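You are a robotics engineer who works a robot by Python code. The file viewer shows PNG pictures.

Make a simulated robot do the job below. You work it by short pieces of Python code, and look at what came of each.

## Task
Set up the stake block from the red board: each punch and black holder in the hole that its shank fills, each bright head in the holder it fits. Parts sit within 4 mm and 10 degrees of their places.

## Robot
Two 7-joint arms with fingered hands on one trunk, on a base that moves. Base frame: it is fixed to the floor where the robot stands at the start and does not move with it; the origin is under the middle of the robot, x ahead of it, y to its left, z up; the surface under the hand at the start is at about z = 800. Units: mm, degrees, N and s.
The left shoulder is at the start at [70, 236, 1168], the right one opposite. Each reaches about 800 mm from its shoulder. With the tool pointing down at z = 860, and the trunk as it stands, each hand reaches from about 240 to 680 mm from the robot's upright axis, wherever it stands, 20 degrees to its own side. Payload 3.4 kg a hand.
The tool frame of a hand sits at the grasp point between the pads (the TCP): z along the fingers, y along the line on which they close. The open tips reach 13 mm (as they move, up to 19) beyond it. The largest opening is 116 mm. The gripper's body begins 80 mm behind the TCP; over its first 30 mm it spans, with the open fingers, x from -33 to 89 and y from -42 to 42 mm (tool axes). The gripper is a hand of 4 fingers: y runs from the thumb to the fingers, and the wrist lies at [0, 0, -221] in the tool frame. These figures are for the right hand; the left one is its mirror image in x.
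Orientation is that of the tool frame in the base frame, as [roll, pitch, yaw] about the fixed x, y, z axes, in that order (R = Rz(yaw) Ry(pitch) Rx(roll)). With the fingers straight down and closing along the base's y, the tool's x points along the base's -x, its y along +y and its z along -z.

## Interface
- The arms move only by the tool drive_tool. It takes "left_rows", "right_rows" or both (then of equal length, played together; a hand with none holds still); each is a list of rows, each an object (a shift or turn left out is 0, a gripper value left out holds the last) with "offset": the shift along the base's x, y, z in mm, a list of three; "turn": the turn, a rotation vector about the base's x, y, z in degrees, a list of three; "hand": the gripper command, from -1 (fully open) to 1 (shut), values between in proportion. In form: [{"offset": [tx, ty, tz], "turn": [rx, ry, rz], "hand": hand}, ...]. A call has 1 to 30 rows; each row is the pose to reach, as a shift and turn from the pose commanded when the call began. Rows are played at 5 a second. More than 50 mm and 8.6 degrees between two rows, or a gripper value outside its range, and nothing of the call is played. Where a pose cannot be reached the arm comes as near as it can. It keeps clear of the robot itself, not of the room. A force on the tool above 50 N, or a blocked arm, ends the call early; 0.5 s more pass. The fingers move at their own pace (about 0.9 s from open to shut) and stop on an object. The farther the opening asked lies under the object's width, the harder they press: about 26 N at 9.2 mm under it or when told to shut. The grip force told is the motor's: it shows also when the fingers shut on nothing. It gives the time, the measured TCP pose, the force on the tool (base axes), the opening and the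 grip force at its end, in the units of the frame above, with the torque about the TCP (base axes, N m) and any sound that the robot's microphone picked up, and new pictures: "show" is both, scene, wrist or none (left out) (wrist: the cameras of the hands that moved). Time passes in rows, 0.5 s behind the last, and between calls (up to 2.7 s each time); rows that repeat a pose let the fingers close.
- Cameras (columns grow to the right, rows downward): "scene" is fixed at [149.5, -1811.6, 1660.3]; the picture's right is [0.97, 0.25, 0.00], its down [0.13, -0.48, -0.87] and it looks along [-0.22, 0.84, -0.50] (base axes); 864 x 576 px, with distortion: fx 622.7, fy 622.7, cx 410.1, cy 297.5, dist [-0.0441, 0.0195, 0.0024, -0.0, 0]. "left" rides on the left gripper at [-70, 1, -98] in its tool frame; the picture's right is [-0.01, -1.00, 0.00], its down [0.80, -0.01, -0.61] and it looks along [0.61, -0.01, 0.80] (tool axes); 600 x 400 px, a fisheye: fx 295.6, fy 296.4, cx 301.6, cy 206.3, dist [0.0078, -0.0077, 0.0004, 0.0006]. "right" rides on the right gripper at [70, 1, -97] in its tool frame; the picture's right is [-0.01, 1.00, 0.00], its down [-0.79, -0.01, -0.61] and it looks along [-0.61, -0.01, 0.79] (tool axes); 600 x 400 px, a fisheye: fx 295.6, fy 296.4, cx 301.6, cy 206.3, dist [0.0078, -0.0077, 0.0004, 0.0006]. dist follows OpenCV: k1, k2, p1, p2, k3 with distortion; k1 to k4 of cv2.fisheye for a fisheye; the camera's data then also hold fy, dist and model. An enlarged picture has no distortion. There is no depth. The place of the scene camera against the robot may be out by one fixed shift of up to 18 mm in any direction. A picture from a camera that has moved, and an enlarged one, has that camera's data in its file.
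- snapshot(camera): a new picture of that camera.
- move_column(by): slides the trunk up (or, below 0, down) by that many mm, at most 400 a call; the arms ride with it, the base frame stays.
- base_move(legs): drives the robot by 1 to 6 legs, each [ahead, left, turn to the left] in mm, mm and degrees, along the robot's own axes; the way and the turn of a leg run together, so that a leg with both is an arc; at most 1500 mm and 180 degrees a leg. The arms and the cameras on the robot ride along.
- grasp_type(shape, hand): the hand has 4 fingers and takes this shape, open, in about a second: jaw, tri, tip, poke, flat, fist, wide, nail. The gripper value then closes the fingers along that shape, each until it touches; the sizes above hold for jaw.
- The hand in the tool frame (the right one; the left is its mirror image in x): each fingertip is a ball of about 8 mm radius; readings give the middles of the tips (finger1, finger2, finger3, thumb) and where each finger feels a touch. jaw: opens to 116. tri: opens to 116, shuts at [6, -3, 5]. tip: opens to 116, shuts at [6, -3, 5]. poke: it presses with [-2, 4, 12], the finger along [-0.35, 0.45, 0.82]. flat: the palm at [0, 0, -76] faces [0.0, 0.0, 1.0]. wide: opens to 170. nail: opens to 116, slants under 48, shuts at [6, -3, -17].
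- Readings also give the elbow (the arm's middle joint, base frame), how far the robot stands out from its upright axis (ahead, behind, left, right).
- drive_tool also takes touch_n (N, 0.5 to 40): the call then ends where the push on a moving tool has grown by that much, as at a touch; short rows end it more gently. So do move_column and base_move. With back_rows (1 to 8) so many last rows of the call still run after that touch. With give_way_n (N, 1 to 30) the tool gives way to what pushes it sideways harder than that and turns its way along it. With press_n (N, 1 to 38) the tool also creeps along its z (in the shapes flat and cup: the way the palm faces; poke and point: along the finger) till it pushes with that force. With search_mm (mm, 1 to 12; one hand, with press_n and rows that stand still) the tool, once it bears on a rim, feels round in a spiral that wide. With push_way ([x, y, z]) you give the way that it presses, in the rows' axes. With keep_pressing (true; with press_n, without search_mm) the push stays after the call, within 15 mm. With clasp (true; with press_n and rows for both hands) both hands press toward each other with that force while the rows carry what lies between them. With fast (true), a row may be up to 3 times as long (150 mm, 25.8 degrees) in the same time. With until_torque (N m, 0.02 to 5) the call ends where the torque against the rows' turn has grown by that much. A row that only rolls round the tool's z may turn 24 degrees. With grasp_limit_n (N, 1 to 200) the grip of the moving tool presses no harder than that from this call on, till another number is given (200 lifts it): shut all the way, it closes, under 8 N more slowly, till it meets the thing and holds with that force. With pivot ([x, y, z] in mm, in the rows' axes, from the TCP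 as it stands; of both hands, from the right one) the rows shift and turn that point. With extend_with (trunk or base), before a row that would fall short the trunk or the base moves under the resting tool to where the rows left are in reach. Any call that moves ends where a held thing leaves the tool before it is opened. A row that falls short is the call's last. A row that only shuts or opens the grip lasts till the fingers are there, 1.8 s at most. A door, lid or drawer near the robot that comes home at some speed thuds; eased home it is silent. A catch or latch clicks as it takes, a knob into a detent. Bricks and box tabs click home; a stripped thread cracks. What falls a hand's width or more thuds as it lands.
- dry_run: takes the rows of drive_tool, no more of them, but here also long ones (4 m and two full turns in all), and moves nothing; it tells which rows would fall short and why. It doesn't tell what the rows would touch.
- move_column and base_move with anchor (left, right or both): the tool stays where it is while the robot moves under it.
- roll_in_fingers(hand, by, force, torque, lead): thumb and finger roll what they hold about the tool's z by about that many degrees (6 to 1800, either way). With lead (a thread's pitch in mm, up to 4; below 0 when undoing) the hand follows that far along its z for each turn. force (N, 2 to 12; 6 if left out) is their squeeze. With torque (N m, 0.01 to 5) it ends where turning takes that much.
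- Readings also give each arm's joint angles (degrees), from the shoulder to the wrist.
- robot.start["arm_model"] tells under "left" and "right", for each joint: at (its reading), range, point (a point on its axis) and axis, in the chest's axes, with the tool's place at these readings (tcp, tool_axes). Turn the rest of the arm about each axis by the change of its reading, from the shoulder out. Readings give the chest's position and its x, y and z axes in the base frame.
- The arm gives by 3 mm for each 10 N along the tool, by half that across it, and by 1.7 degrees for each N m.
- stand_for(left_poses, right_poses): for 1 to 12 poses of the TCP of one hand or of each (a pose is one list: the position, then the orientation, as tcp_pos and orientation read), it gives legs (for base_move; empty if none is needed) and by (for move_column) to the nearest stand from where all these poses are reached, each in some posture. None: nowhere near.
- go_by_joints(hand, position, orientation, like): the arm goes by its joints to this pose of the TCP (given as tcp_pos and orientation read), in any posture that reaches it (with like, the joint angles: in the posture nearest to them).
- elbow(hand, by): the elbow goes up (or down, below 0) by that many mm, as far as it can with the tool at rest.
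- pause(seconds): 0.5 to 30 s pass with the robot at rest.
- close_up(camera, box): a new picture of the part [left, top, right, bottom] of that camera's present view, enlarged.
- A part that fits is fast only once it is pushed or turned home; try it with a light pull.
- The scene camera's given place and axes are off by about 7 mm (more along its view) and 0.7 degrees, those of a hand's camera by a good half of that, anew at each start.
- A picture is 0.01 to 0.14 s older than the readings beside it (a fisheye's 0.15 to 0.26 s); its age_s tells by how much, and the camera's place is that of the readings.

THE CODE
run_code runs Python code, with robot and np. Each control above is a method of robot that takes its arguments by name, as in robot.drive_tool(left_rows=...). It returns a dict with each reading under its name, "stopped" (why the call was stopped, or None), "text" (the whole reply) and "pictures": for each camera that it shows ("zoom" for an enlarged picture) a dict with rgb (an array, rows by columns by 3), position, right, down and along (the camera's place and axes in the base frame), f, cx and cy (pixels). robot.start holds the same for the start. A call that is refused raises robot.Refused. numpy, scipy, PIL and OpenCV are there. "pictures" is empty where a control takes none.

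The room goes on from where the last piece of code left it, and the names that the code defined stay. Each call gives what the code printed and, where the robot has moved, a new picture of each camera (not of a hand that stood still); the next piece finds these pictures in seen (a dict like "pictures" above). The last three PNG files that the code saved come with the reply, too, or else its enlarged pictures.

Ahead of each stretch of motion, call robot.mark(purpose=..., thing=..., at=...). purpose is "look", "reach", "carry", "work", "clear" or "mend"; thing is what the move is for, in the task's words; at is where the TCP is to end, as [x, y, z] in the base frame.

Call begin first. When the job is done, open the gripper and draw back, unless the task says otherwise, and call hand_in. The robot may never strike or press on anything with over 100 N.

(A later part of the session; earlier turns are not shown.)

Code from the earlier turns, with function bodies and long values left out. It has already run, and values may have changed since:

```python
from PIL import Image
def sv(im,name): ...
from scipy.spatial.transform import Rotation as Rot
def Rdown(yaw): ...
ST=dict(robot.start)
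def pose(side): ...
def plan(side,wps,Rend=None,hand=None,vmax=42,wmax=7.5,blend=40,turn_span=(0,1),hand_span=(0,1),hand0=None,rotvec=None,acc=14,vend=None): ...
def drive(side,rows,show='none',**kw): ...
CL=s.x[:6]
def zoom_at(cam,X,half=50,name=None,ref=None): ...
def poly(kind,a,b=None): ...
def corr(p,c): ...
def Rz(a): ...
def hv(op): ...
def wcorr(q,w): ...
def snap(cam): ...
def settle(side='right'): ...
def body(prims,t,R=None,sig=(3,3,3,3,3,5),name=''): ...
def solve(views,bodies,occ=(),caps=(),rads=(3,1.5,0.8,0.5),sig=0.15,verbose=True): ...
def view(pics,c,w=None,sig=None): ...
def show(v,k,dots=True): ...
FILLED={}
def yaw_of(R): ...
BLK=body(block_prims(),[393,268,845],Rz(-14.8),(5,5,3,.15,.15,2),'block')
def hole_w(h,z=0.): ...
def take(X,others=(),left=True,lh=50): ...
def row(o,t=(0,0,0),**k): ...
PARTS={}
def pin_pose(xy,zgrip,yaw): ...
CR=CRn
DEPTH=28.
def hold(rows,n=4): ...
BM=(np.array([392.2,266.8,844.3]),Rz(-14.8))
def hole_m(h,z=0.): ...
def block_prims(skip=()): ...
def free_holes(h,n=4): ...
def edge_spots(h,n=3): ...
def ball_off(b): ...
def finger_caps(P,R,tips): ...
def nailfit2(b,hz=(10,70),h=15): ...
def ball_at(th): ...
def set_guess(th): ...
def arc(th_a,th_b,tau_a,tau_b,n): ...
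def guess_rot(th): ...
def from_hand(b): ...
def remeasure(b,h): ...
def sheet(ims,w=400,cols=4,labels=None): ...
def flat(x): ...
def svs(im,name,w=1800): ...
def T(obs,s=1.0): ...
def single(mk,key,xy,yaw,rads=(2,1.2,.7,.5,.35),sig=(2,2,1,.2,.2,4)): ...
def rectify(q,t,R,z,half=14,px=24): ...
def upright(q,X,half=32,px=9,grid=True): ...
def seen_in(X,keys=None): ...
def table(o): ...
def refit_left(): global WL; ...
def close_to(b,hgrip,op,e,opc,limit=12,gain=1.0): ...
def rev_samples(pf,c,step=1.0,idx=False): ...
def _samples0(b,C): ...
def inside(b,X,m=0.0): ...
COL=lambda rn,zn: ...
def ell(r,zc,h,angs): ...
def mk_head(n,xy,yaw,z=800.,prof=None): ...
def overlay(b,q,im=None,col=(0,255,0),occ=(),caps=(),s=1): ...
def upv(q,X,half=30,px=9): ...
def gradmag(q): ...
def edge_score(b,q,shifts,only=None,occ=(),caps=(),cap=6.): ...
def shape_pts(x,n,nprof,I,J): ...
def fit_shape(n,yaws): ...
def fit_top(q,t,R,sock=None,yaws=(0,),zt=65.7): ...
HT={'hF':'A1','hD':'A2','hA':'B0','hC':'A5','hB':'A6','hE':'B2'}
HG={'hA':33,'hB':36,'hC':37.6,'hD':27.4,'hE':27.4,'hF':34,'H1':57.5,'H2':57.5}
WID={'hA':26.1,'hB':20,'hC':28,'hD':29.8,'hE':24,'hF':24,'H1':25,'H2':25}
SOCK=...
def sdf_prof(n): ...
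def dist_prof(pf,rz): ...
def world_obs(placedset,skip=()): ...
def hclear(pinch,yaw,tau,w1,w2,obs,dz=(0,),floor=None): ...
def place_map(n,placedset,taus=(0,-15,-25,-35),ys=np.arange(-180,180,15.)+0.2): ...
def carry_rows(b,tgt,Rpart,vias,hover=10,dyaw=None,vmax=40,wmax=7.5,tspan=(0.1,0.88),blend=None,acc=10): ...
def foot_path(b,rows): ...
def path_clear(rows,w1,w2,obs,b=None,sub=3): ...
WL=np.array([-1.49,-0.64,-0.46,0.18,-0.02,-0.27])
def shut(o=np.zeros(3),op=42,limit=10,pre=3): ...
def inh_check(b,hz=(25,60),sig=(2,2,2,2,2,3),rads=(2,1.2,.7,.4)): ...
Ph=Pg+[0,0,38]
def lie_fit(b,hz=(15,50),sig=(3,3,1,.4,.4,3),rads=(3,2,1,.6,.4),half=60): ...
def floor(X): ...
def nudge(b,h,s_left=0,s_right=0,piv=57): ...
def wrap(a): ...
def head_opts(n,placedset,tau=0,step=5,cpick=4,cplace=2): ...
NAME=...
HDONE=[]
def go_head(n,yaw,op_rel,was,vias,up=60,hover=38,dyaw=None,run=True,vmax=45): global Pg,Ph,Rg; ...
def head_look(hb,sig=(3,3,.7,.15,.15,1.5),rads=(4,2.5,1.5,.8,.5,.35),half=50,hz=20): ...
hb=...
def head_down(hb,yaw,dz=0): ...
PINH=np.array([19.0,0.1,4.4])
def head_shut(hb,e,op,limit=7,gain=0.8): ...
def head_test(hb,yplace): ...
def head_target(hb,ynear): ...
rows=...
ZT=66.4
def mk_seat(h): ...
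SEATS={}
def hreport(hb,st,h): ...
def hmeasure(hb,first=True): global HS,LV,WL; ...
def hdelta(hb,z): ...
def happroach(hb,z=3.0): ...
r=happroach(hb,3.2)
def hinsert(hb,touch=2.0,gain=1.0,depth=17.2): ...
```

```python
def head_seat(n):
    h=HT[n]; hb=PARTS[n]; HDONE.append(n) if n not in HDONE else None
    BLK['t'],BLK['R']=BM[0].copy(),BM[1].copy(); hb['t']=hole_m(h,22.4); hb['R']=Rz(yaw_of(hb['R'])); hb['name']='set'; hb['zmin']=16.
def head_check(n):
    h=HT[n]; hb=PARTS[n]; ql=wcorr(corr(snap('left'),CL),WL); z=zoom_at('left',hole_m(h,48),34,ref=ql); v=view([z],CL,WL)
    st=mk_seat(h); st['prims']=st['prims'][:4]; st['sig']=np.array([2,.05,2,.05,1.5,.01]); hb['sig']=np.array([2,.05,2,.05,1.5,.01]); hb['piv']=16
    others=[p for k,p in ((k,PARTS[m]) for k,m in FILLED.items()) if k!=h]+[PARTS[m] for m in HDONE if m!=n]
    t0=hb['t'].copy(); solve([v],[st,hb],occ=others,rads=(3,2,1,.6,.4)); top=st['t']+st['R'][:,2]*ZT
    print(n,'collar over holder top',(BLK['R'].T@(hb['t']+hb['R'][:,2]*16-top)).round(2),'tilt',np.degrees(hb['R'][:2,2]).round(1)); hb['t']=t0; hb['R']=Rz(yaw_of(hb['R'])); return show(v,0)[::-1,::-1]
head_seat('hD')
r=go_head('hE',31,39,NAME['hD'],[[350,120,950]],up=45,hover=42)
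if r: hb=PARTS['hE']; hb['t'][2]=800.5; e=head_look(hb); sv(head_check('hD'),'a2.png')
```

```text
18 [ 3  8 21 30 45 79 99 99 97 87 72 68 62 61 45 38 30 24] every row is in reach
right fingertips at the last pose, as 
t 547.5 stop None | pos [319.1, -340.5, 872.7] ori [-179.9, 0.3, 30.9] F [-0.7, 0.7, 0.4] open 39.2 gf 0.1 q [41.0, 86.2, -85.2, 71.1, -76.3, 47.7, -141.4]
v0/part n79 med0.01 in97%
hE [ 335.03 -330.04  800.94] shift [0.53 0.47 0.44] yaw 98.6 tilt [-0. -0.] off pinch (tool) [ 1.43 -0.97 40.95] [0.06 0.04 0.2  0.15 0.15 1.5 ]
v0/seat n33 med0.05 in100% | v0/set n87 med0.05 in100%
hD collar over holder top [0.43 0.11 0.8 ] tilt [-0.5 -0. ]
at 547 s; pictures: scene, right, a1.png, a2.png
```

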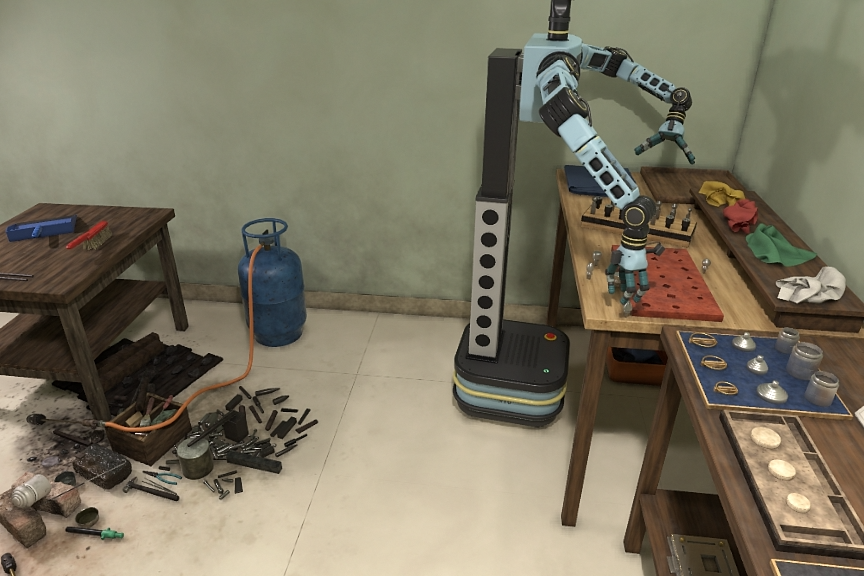

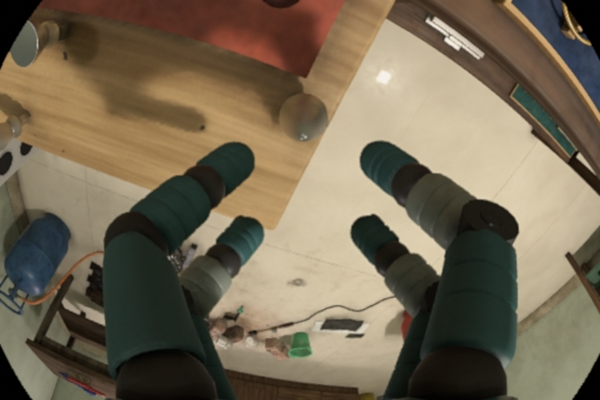

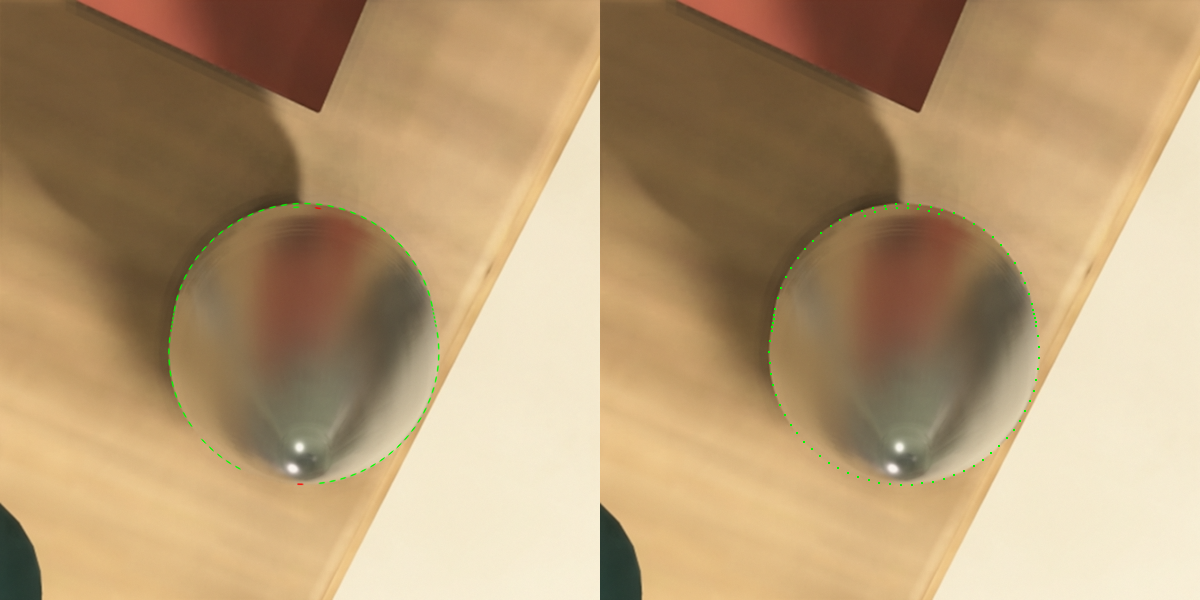

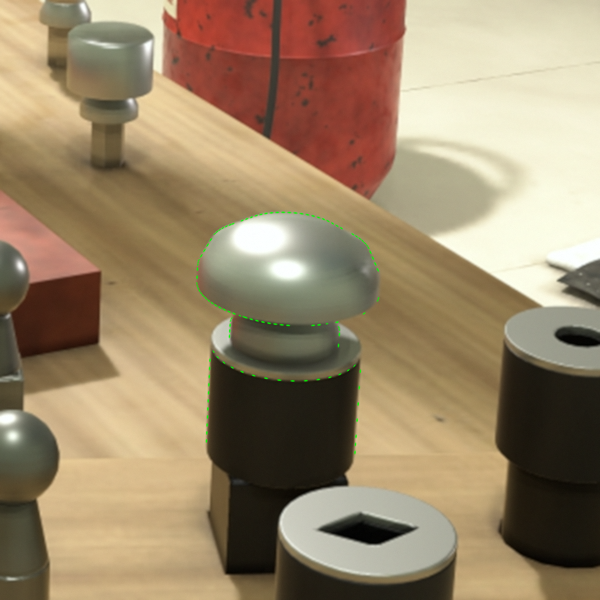

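```python
def head_down(hb,yaw,dz=0,op=None):
    settle(); P,R=pose('right'); Rg=Rdown(yaw); Pg=hb['t']+hb['R'][:,2]*(HG[hb['id']]+dz)-Rg@PINH; lag=P-Ph; print('lag',lag.round(1))
    Pg=Pg+0.5*np.clip(lag,-2,2)
    rows=plan('right',[Pg+[0,0,min(24,(P[2]-Pg[2])*0.62)],Pg],Rg,vmax=14,acc=6,blend=12,turn_span=(0,0.6),hand=None if op is None else hv(op))
    return drive('right',hold(rows,4))
r=head_down(hb,31,op=44); e=head_look(hb,rads=(3,2,1,.6,.35),half=70)
```

```text
lag [-0.4 -1.3 -1.1]
t 549.3 stop None | pos [319.6, -337.1, 833.1] ori [-180.0, -0.2, 30.8] F [0.0, -0.5, 0.2] open 43.5 gf 0.1 q [37.6, 79.4, -86.1, 63.3, -72.9, 43.5, -144.8]
v0/part n133 med0.03 in100%
hE [ 334.66 -331.68  800.94] shift [-0.37 -1.64 -0.  ] yaw 98.5 tilt [0.1 0.1] off pinch (tool) [-1.8   1.92  0.03] [0.06 0.04 0.12 0.09 0.1  1.02]
at 549 s; pictures: scene, right, a1.png
```

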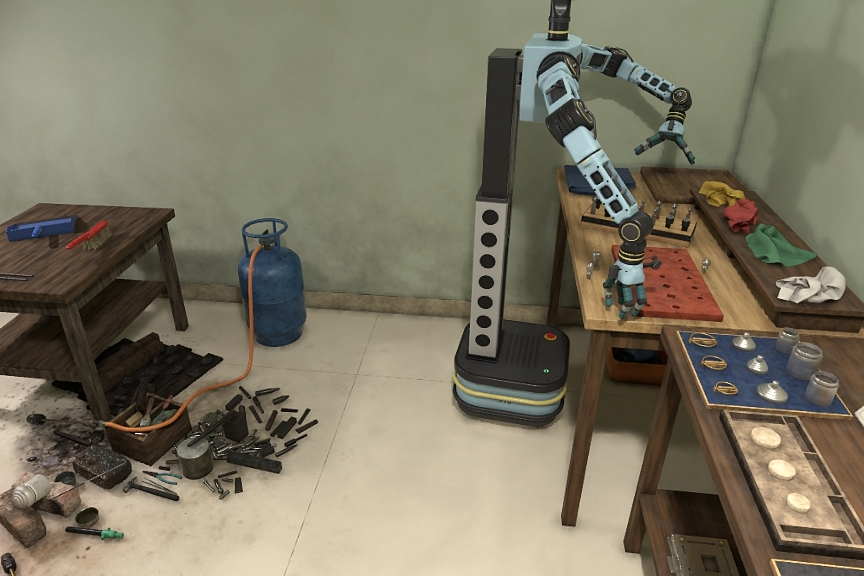

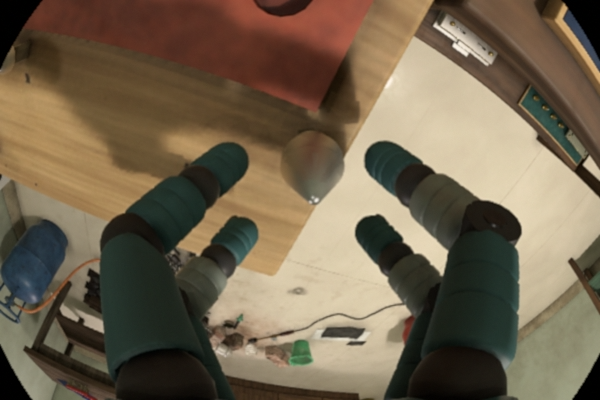

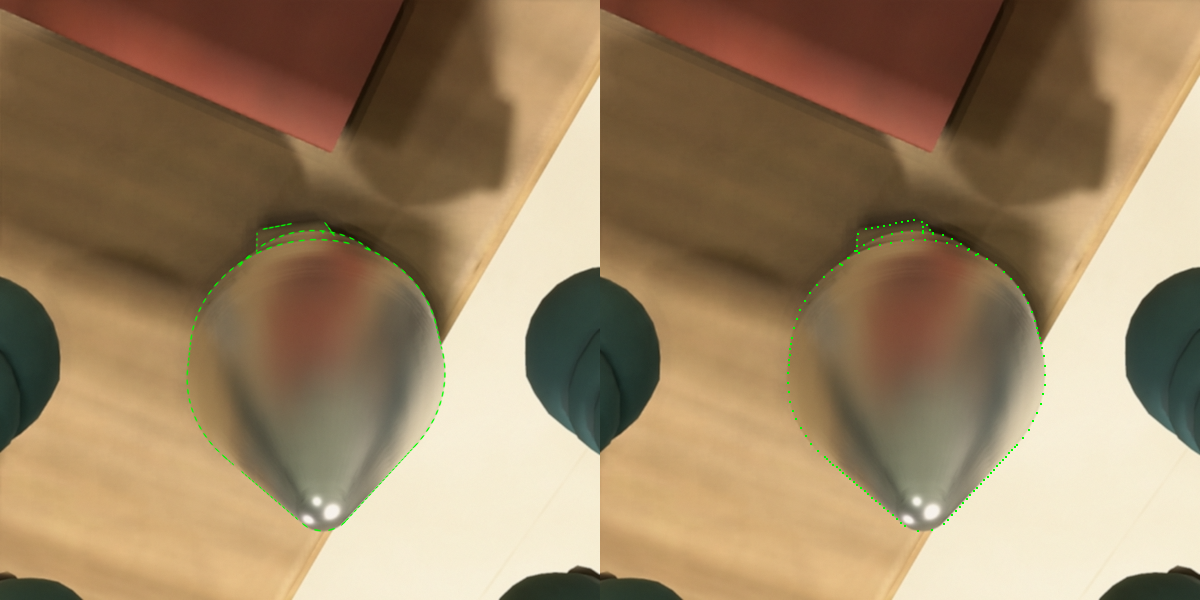

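```python
def head_centre(hb,e,gain=0.9):
    P,R=pose('right'); o=R@e*gain; op=WID[hb['id']]+8.5
    r=drive('right',[row(o*.6),row(o),row(o,hand=hv(op)),row(o,hand=hv(op)),row(o),row(o)])
    return head_look(hb,rads=(3,2,1,.6,.35),half=70)
e=head_centre(hb,e)
```

```text
t 550.9 stop None | pos [317.8, -338.9, 832.6] ori [-180.0, -0.2, 30.8] F [0.0, 0.1, -0.8] open 32.5 gf 0.0 q [37.4, 79.4, -86.0, 62.7, -72.4, 43.6, -145.5]
v0/part n133 med0.02 in98%
hE [ 335.59 -330.86  799.54] shift [ 0.94  0.83 -1.4 ] yaw 98.7 tilt [0.2 0.1] off pinch (tool) [ 0.19  0.47 -0.07] [0.06 0.04 0.12 0.09 0.1  1.  ]
at 551 s; pictures: scene, right, a1.png
```

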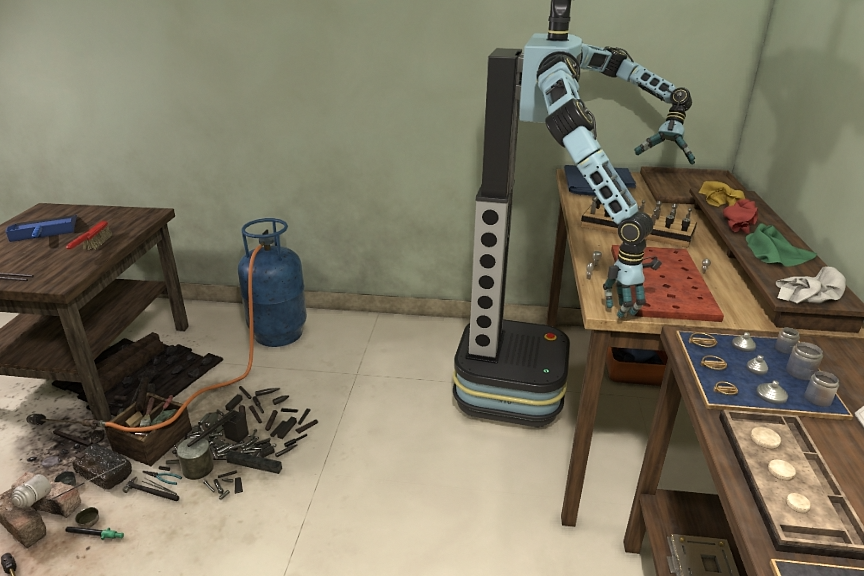

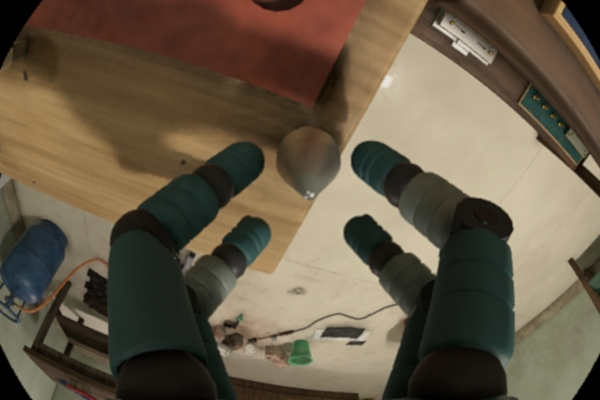

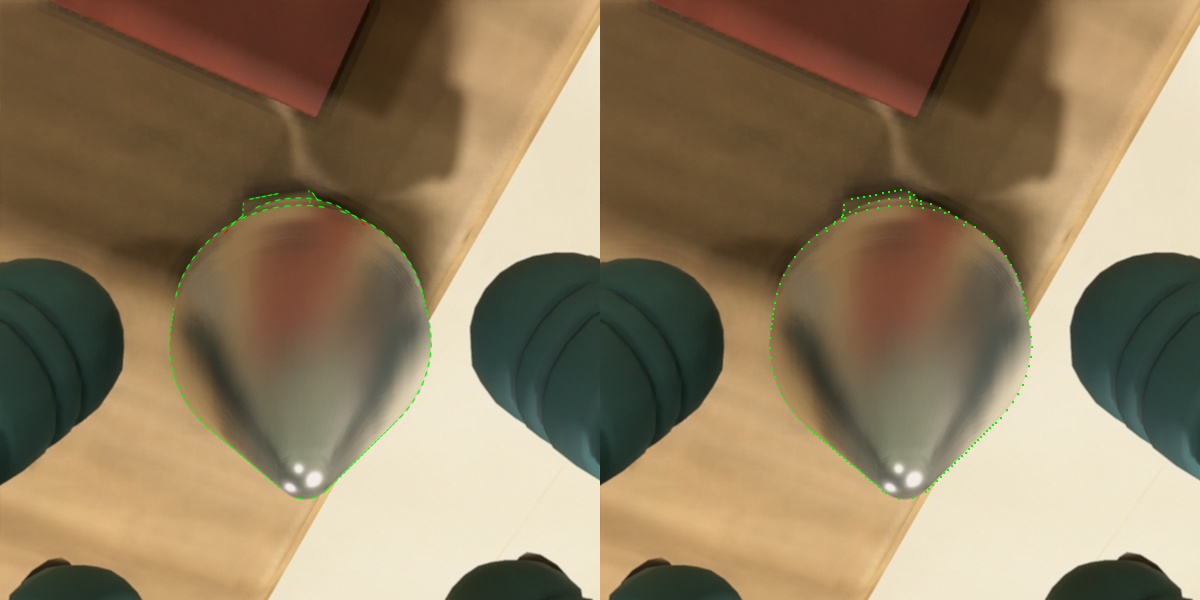

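```python
e=head_shut(hb,np.array([0,0.3,0.9]),32.5,gain=1.0)
```

```text
t 553.4 stop None | pos [319.1, -340.4, 830.4] ori [-180.0, -0.2, 30.8] F [-1.0, 0.3, -0.4] open 14.1 gf 7.4 q [37.4, 79.0, -85.9, 62.1, -72.2, 43.7, -145.8]
tips [[19.0, 17.3, 4.1], [-19.1, 6.5, 3.9], [-18.5, -6.1, 3.5], [19.0, -15.9, 4.5]] touch [[18.0, 11.5, 3.7], None, None, [19.3, -12.1, 4.4]]
v0/part n88 med0.02 in99%
hE [ 334.94 -330.32  800.18] shift [-0.65  0.53  0.64] yaw 99.0 tilt [2.  0.5] off pinch (tool) [ 0.89  0.01 -1.02] [0.08 0.06 0.17 0.14 0.14 0.68]
at 553 s; pictures: scene, right, a1.png
```

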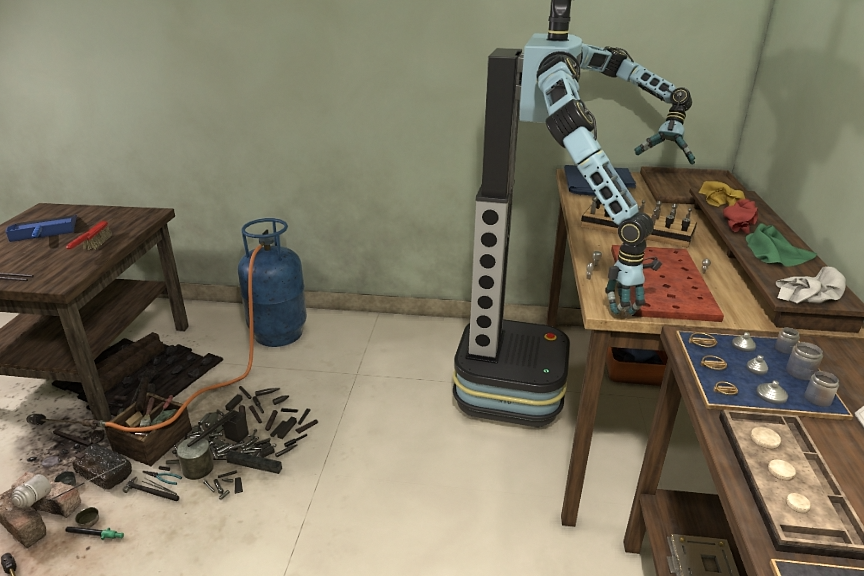

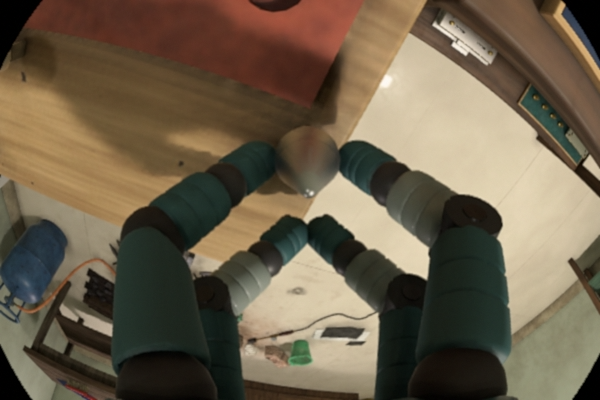

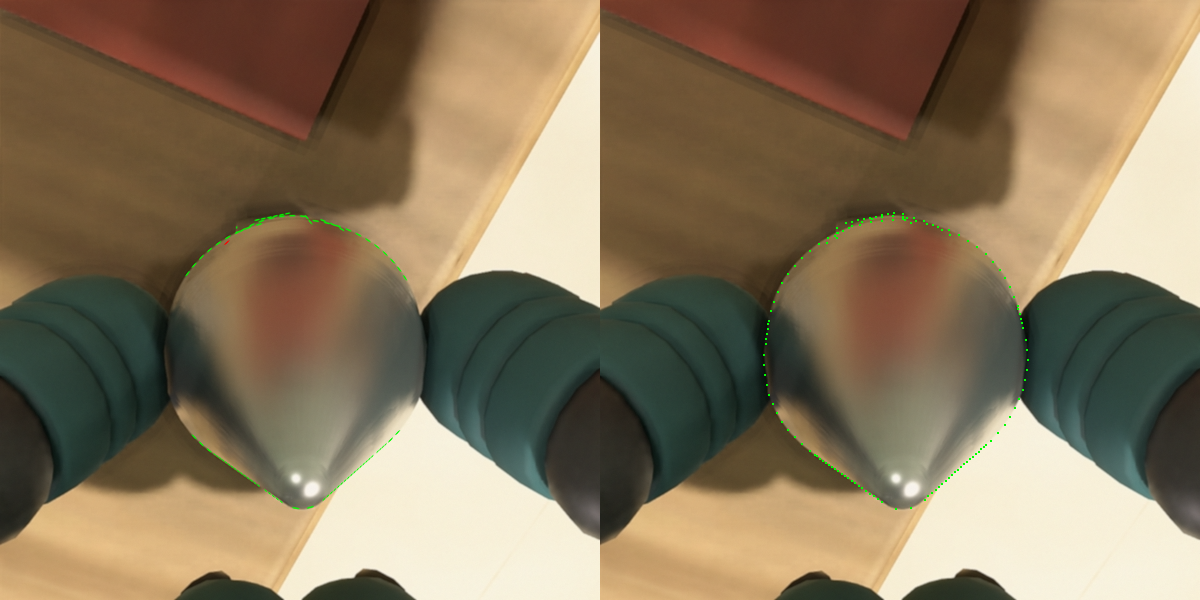

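```python
def head_test(hb,yplace,shift=(0,0),up=4):
    robot.mark(purpose='carry',thing=NAME[hb['id']],at=[float(x) for x in pin_pose(hole_m(HT[hb['id']]),866.7+HG[hb['id']],yplace)[0]])
    rows=[row([0,0,z*up/4]) for z in (0.8,2,3.2,4)]
    if np.any(shift): rows+=[row([shift[0]*s,shift[1]*s,up]) for s in (.15,.4,.7,.9,1)]
    r=drive('right',hold(rows,3)); print(r['right_fingertips'],r.get('right_touch'))
    from_hand(hb); e=head_look(hb,sig=(2,2,1.5,1,1,.7),rads=(1.5,1,.6,.35),half=70); P,R=pose('right'); hb['inh']=(R.T@(hb['t']-P),R.T@hb['R'])
head_test(hb,-82,(-3,22),7)
t_,Rpart,yh=head_target(hb,-82); print(t_,yh)
rows=carry_rows(hb,t_,Rpart,[hb['t']+[0,6,30],[390,-190,845],[390,70,852],[372,190,925],[360,270,925],np.r_[t_[:2],912]],hover=9,vmax=27,wmax=6,acc=5,tspan=(0.08,0.8),blend=[14,50,70,40,30,15])
pc=path_clear(rows,19,6.5,world_obs(['H1','H2']+HDONE,skip=['hE']),hb); print(len(rows),pc); print(robot.dry_run(right_rows=rows[:30])['text'][:100])
```

```text
t 555.9 stop None | pos [316.4, -318.3, 839.0] ori [-180.0, -0.2, 30.8] F [0.1, 0.2, -0.6] open 14.1 gf 6.8 q [37.8, 82.8, -86.4, 71.4, -77.5, 42.3, -138.1]
[[19.0, 17.3, 4.1], [-19.1, 6.5, 3.9], [-18.5, -6.1, 3.5], [19.0, -15.9, 4.5]] [[17.7, 11.4, 4.2], None, None, [19.2, -11.6, 4.5]]
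v0/part n87 med0.02 in100%
hE [ 330.55 -309.34  808.59] shift [-0.04 -0.06  0.47] yaw 99.2 tilt [2.6 0.6] off pinch (tool) [ 0.97  0.17 -1.48] [0.08 0.06 0.16 0.15 0.14 0.68]
[351.79 309.58 882.7 ] -82.90938190799012
32 [[83 84 87 82 67 55 47 33 29 30 35 51 69 83 83 87 94 99 85 68 58 47 38 36 38 40 37 38 39 31 25 23]
 [99 99 99 99 85 71 60 54 53 54 61 73 89 99 99 99 99 99 99 99 98 81 62 45 32 28 25 26 31 21 13  9]]
every row is in reach
right fingertips at the last pose, as now bent (base frame): [[336.0, 308.0, 9
at 556 s; pictures: scene, right, a1.png
```

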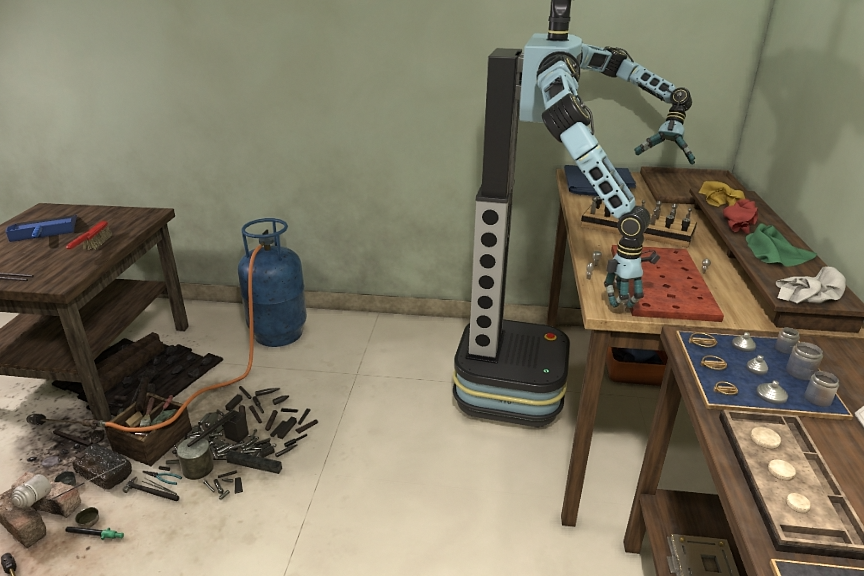

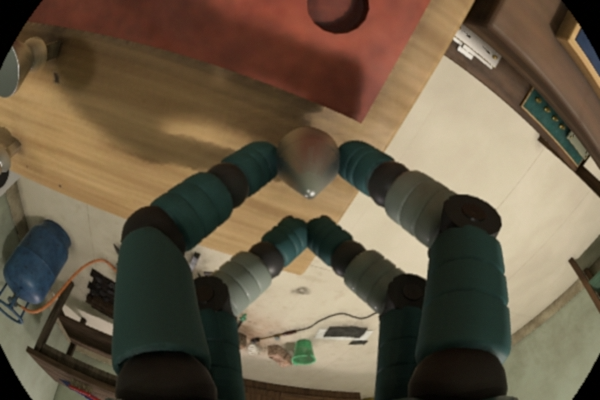

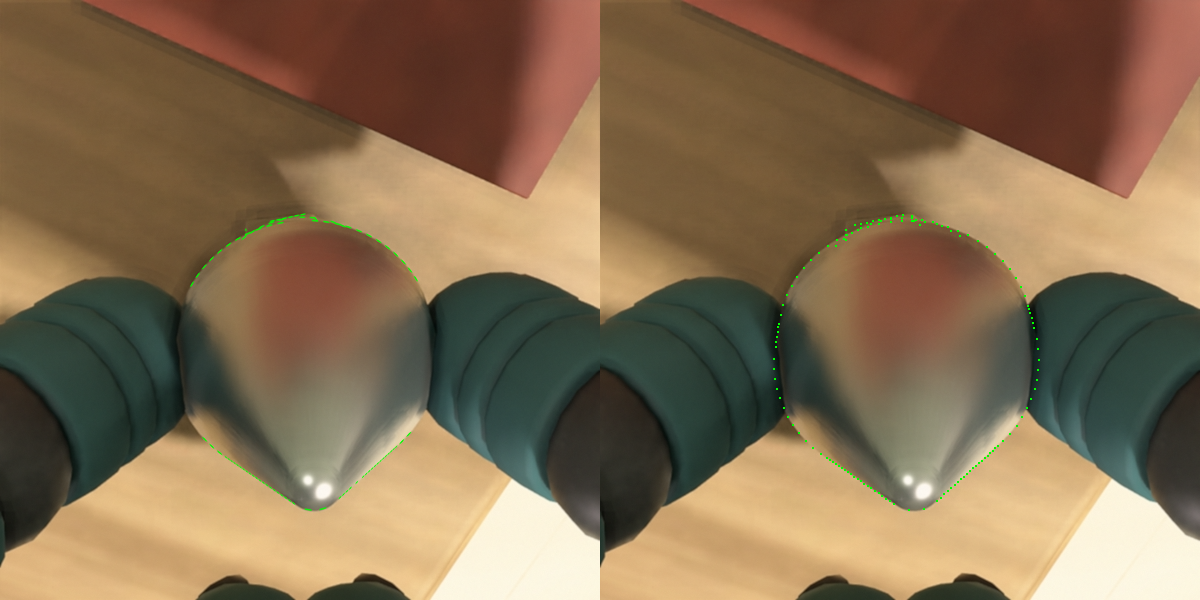

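```python
rows=carry_rows(hb,t_,Rpart,[hb['t']+[0,6,30],[390,-190,845],[390,70,852],[372,190,922],[360,270,922],np.r_[t_[:2],912]],hover=9,vmax=29.5,wmax=6.5,acc=5.5,tspan=(0.08,0.85),blend=[14,50,70,40,30,15])
pc=path_clear(rows,19,6.5,world_obs(['H1','H2']+HDONE,skip=['hE']),hb); print(len(rows),pc.min(1)); d_=robot.dry_run(right_rows=rows[:30])['text']
assert len(rows)<=30 and 'every row is in reach' in d_
BLK['t'],BLK['R']=BM[0].copy(),BM[1].copy()
r=drive('right',hold(rows)); print(r['right_fingertips'],r.get('right_touch'),r['right_elbow'])
if not r['stopped']: e=hmeasure(hb)
```

```text
29 [23  9]
t 563.5 stop None | pos [350.5, 331.1, 921.5] ori [178.8, -2.5, -83.1] F [1.0, 0.1, -0.7] open 14.1 gf 6.7 q [46.8, 5.1, -81.2, 91.4, -132.7, 96.6, 74.5]
[[19.0, 17.3, 4.1], [-19.1, 6.5, 3.9], [-18.5, -6.1, 3.5], [19.0, -15.9, 4.5]] [[18.3, 12.6, 3.7], None, None, [18.7, -12.2, 4.2]] [285.1, 44.9, 1142.1]
v0/seat n52 med0.06 in100% | v0/part n90 med0.04 in100% | v1/seat n68 med0.06 in100% | v1/part n40 med0.04 in100%
foot-socket (block axes) [0.19 0.77 9.46] dyaw -7.5 head tilt [ 0.2 -0.2] | holder top [-0.38  0.07 38.19] yaw 0.1 | sd [0.03 0.07 0.14 0.12 0.11 0.66] [0.11 0.16 0.14 0.17 0.14 0.82]
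in hand grip pt [20.17  0.21  3.04] block [392.3 266.  843.8]
at 564 s; pictures: scene, right, a1.png
```

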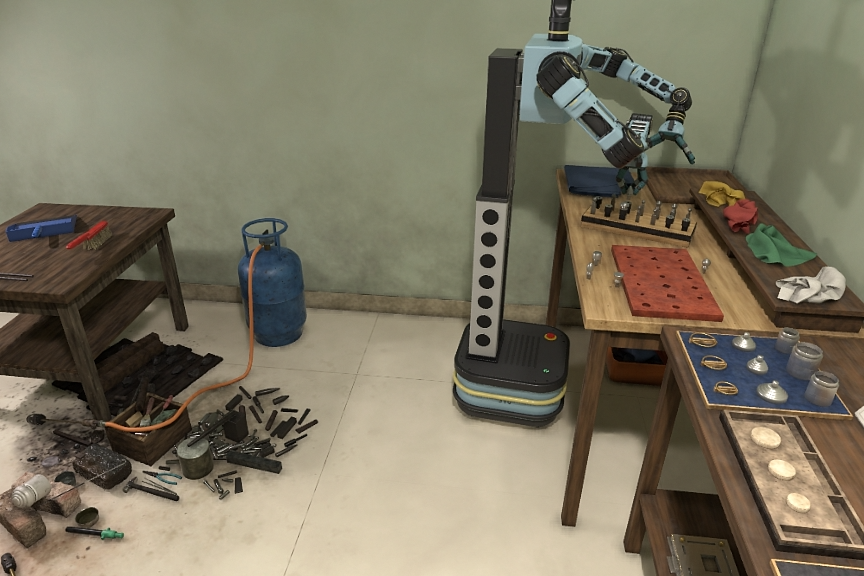

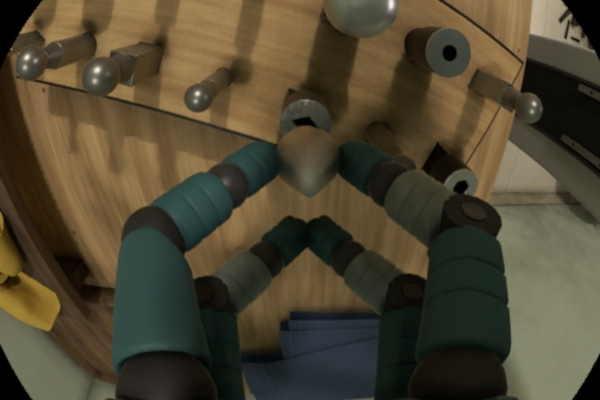

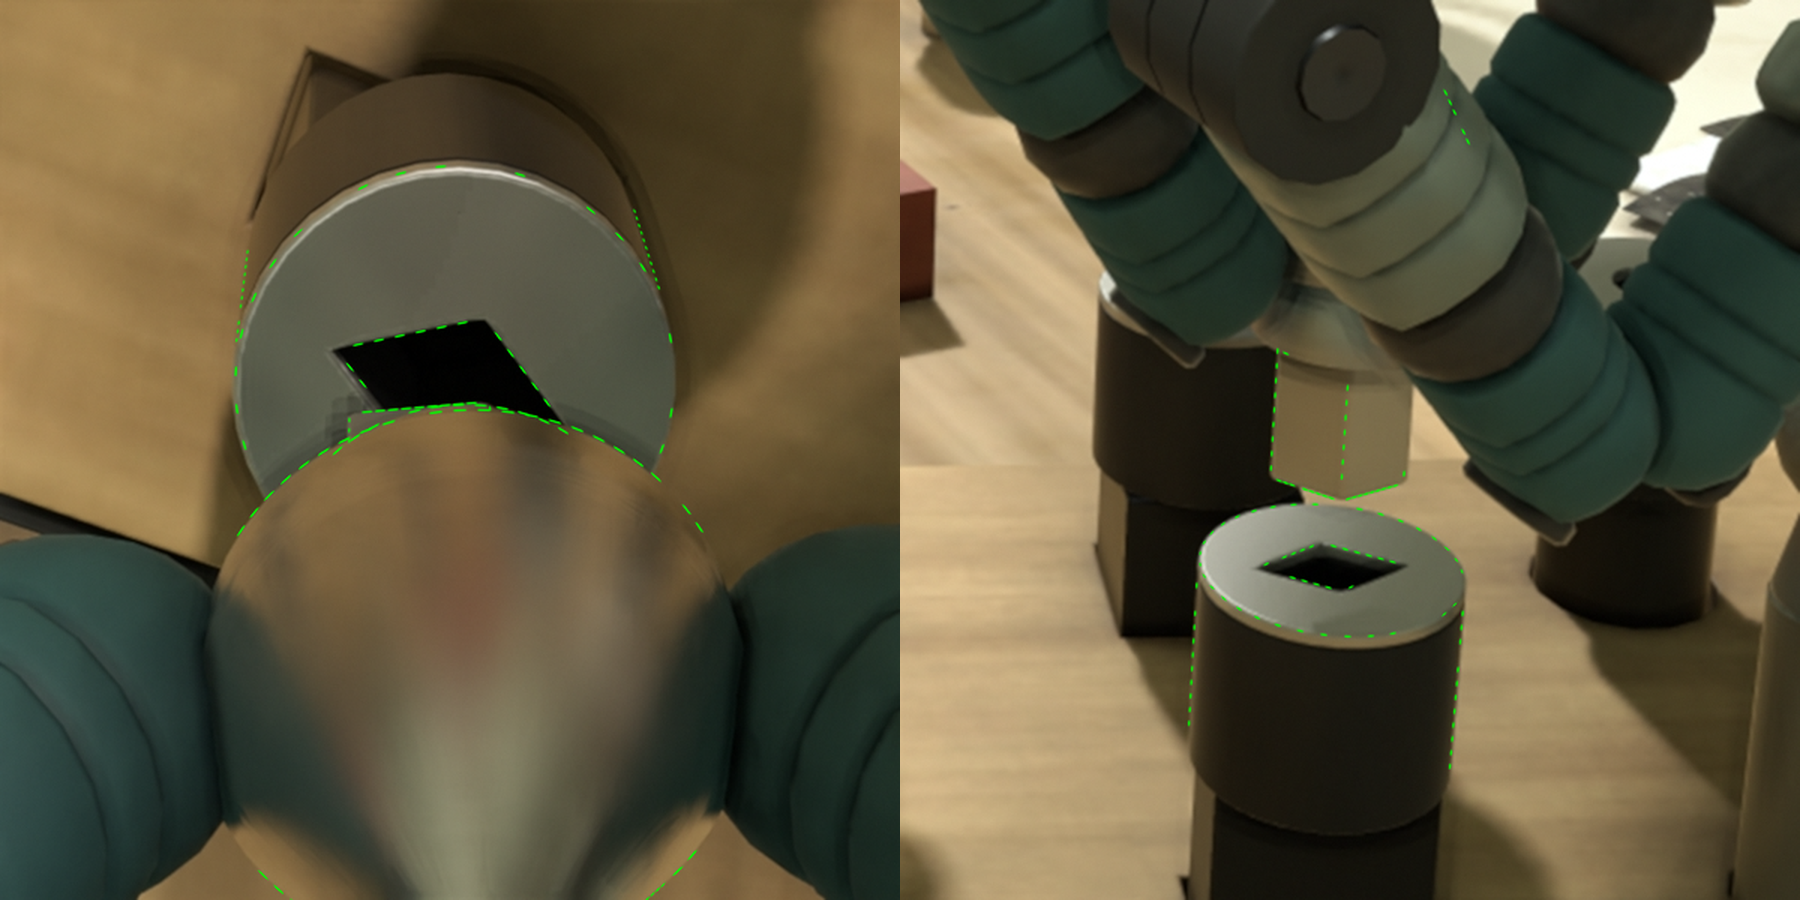

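```python
r=happroach(hb,3.5); e=hmeasure(hb,False)
```

```text
move [-3.   -1.14 -5.96] [0.   0.   7.55]
t 565.2 stop None | pos [347.6, 329.1, 914.7] ori [178.5, -2.7, -75.6] F [0.0, 0.4, -0.9] open 14.1 gf 6.3 q [47.5, 5.6, -83.2, 91.4, -132.1, 95.0, 67.9]
v0/seat n37 med0.02 in100% | v0/part n89 med0.03 in100% | v1/seat n55 med0.06 in100% | v1/part n29 med0.11 in100%
foot-socket (block axes) [ 0.49 -0.94  2.37] dyaw 1.5 head tilt [0.3 0.2] | holder top [-0.19  0.14 38.25] yaw -1.9 | sd [0.04 0.07 0.14 0.12 0.14 0.89] [0.12 0.18 0.15 0.2  0.15 1.32]
in hand grip pt [20.07  0.22  3.15] block [392.4 266.  844.9]
at 565 s; pictures: scene, right, a1.png
```

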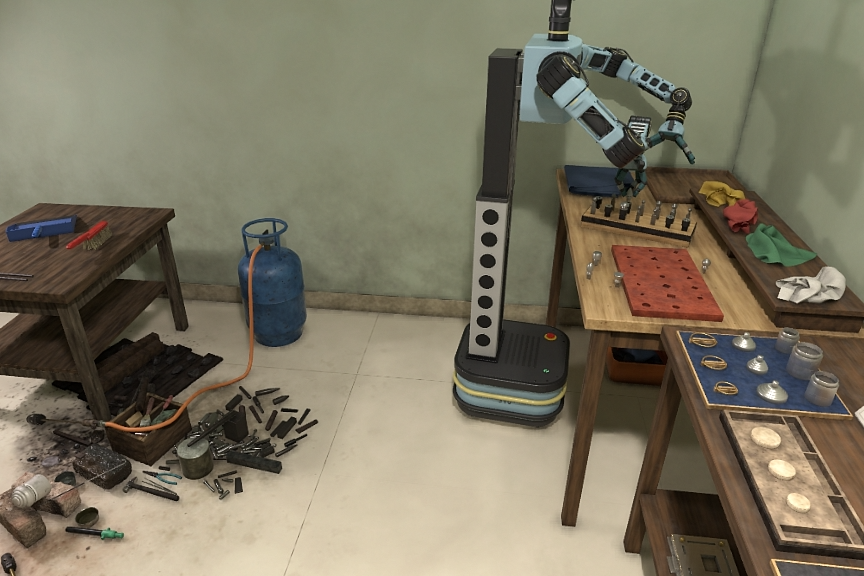

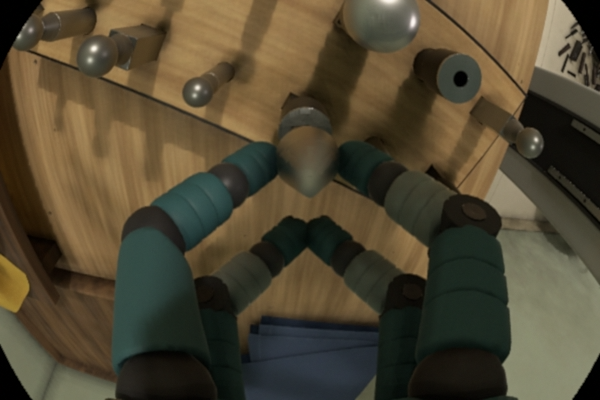

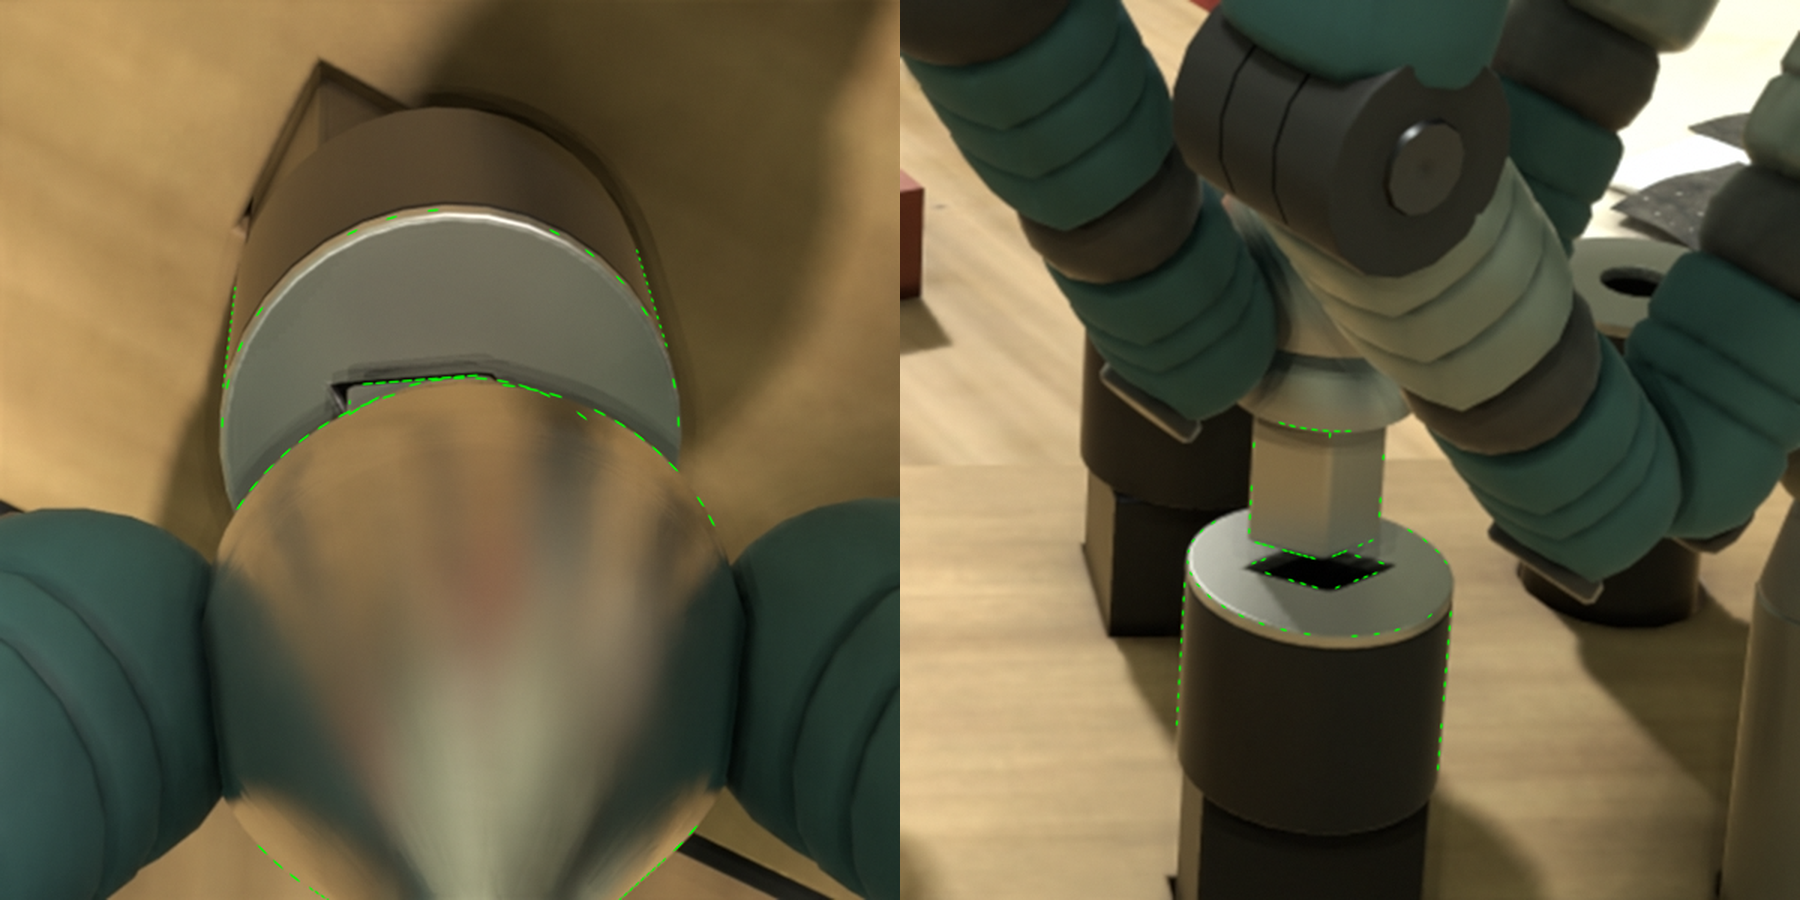

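```python
def hshift(hb,z):
    settle(); top=HS['t']+HS['R'][:,2]*ZT; o=top+[0,0,z]-hb['t']; print('move',o.round(2)); return drive('right',hold([row(o)]))
r=hshift(hb,2.0); e=hmeasure(hb,False)
```

```text
move [-0.23  1.05 -0.36]
t 566.3 stop None | pos [348.6, 328.9, 914.0] ori [178.5, -2.7, -75.6] F [-0.3, -0.8, -1.0] open 14.1 gf 7.0 q [47.5, 5.4, -83.3, 91.2, -132.1, 95.0, 68.0]
v0/seat n43 med0.05 in100% | v0/part n89 med0.03 in100% | v1/seat n55 med0.05 in100% | v1/part n29 med0.03 in100%
foot-socket (block axes) [-0.55 -0.45  1.92] dyaw 2.2 head tilt [0.6 0.4] | holder top [-0.23 -0.04 38.31] yaw -0.0 | sd [0.03 0.07 0.13 0.12 0.12 0.65] [0.13 0.17 0.14 0.19 0.16 1.11]
in hand grip pt [20.04  0.27  3.23] block [394.1 266.8 843.6]
at 566 s; pictures: scene, a1.png
```

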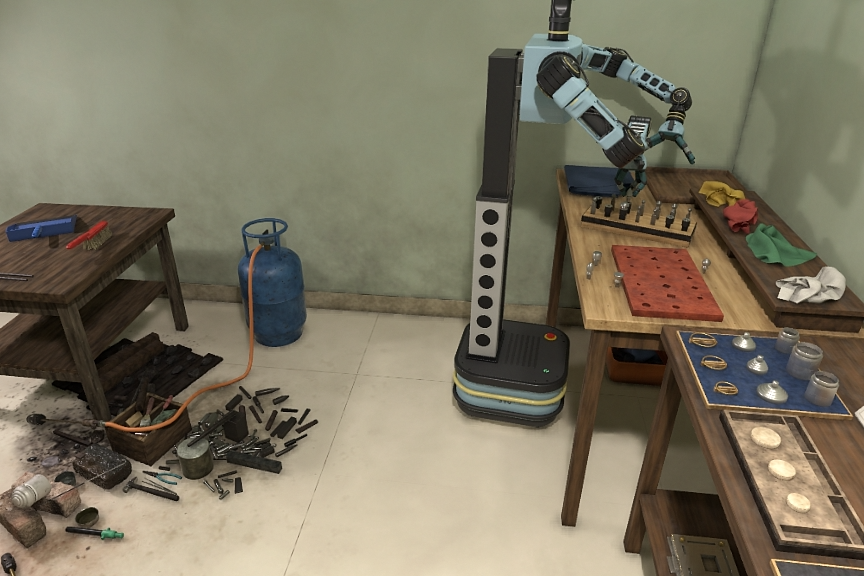

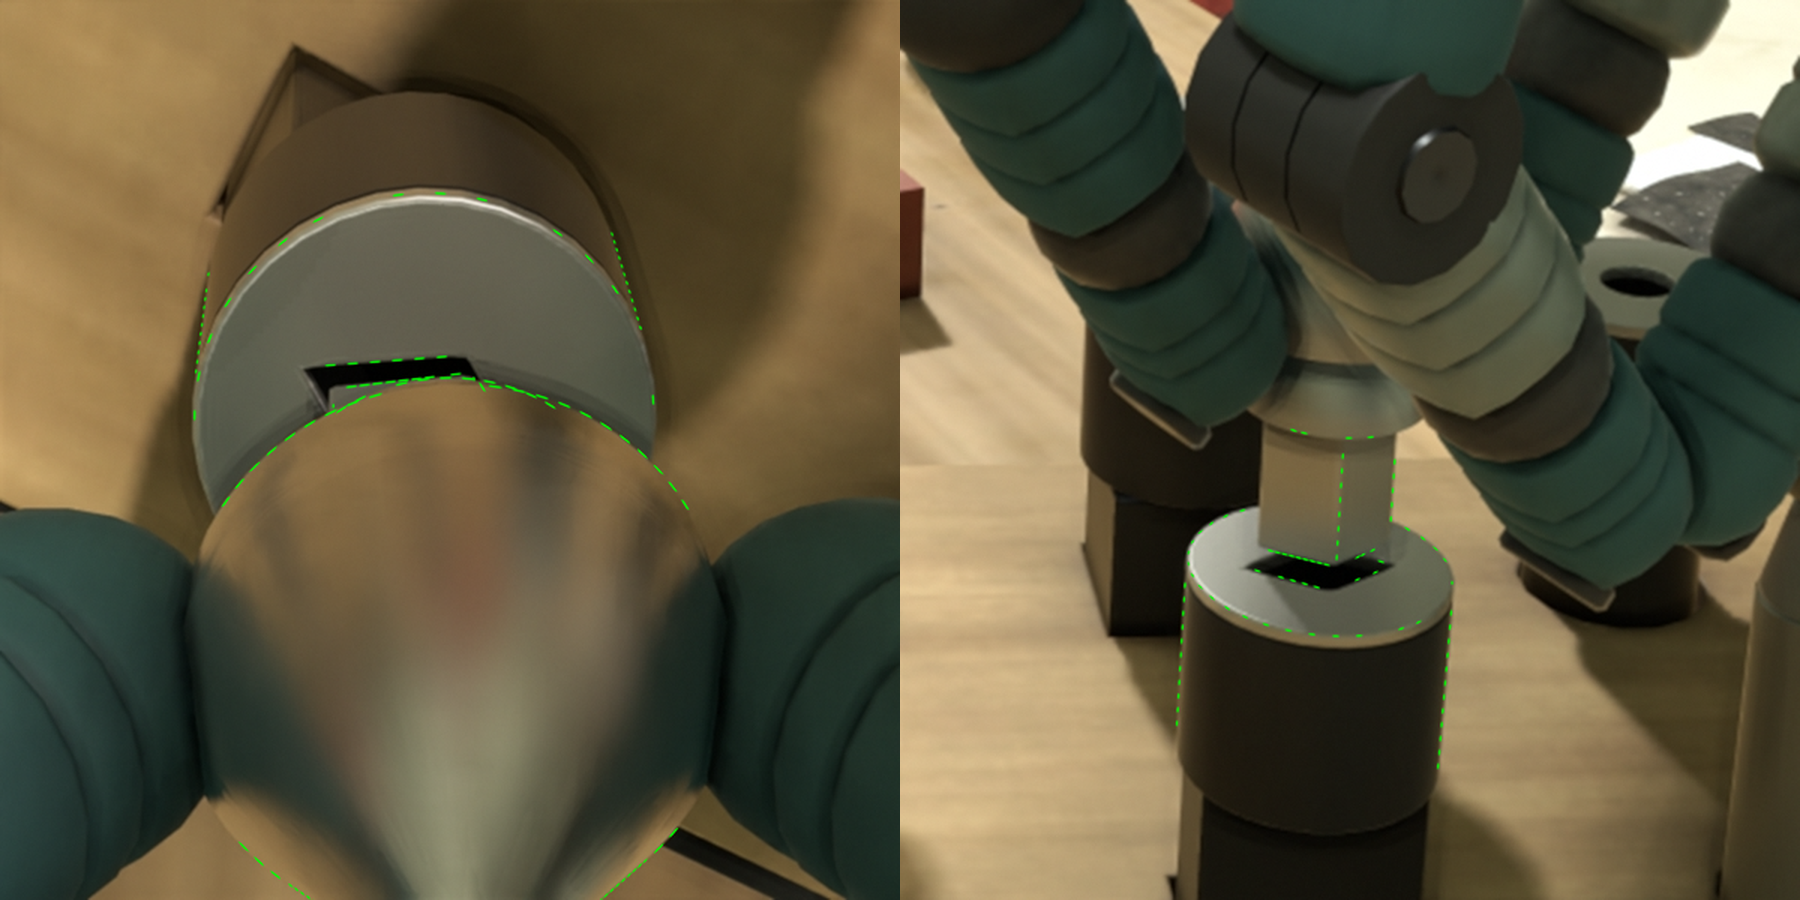

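```python
d=hinsert(hb,gain=0.85)
```

```text
t 570.0 stop None | pos [347.8, 329.3, 896.1] ori [178.5, -2.7, -75.6] F [0.3, -1.1, 0.9] open 14.2 gf 7.7 q [46.5, 5.1, -84.5, 88.6, -133.3, 92.4, 67.1]
foot vs socket [ -2.1   0.1 -16.9] [[17.9, 12.0, 4.0], None, None, [18.7, -11.7, 3.6]]
at 570 s; pictures: scene, right, a1.png
```

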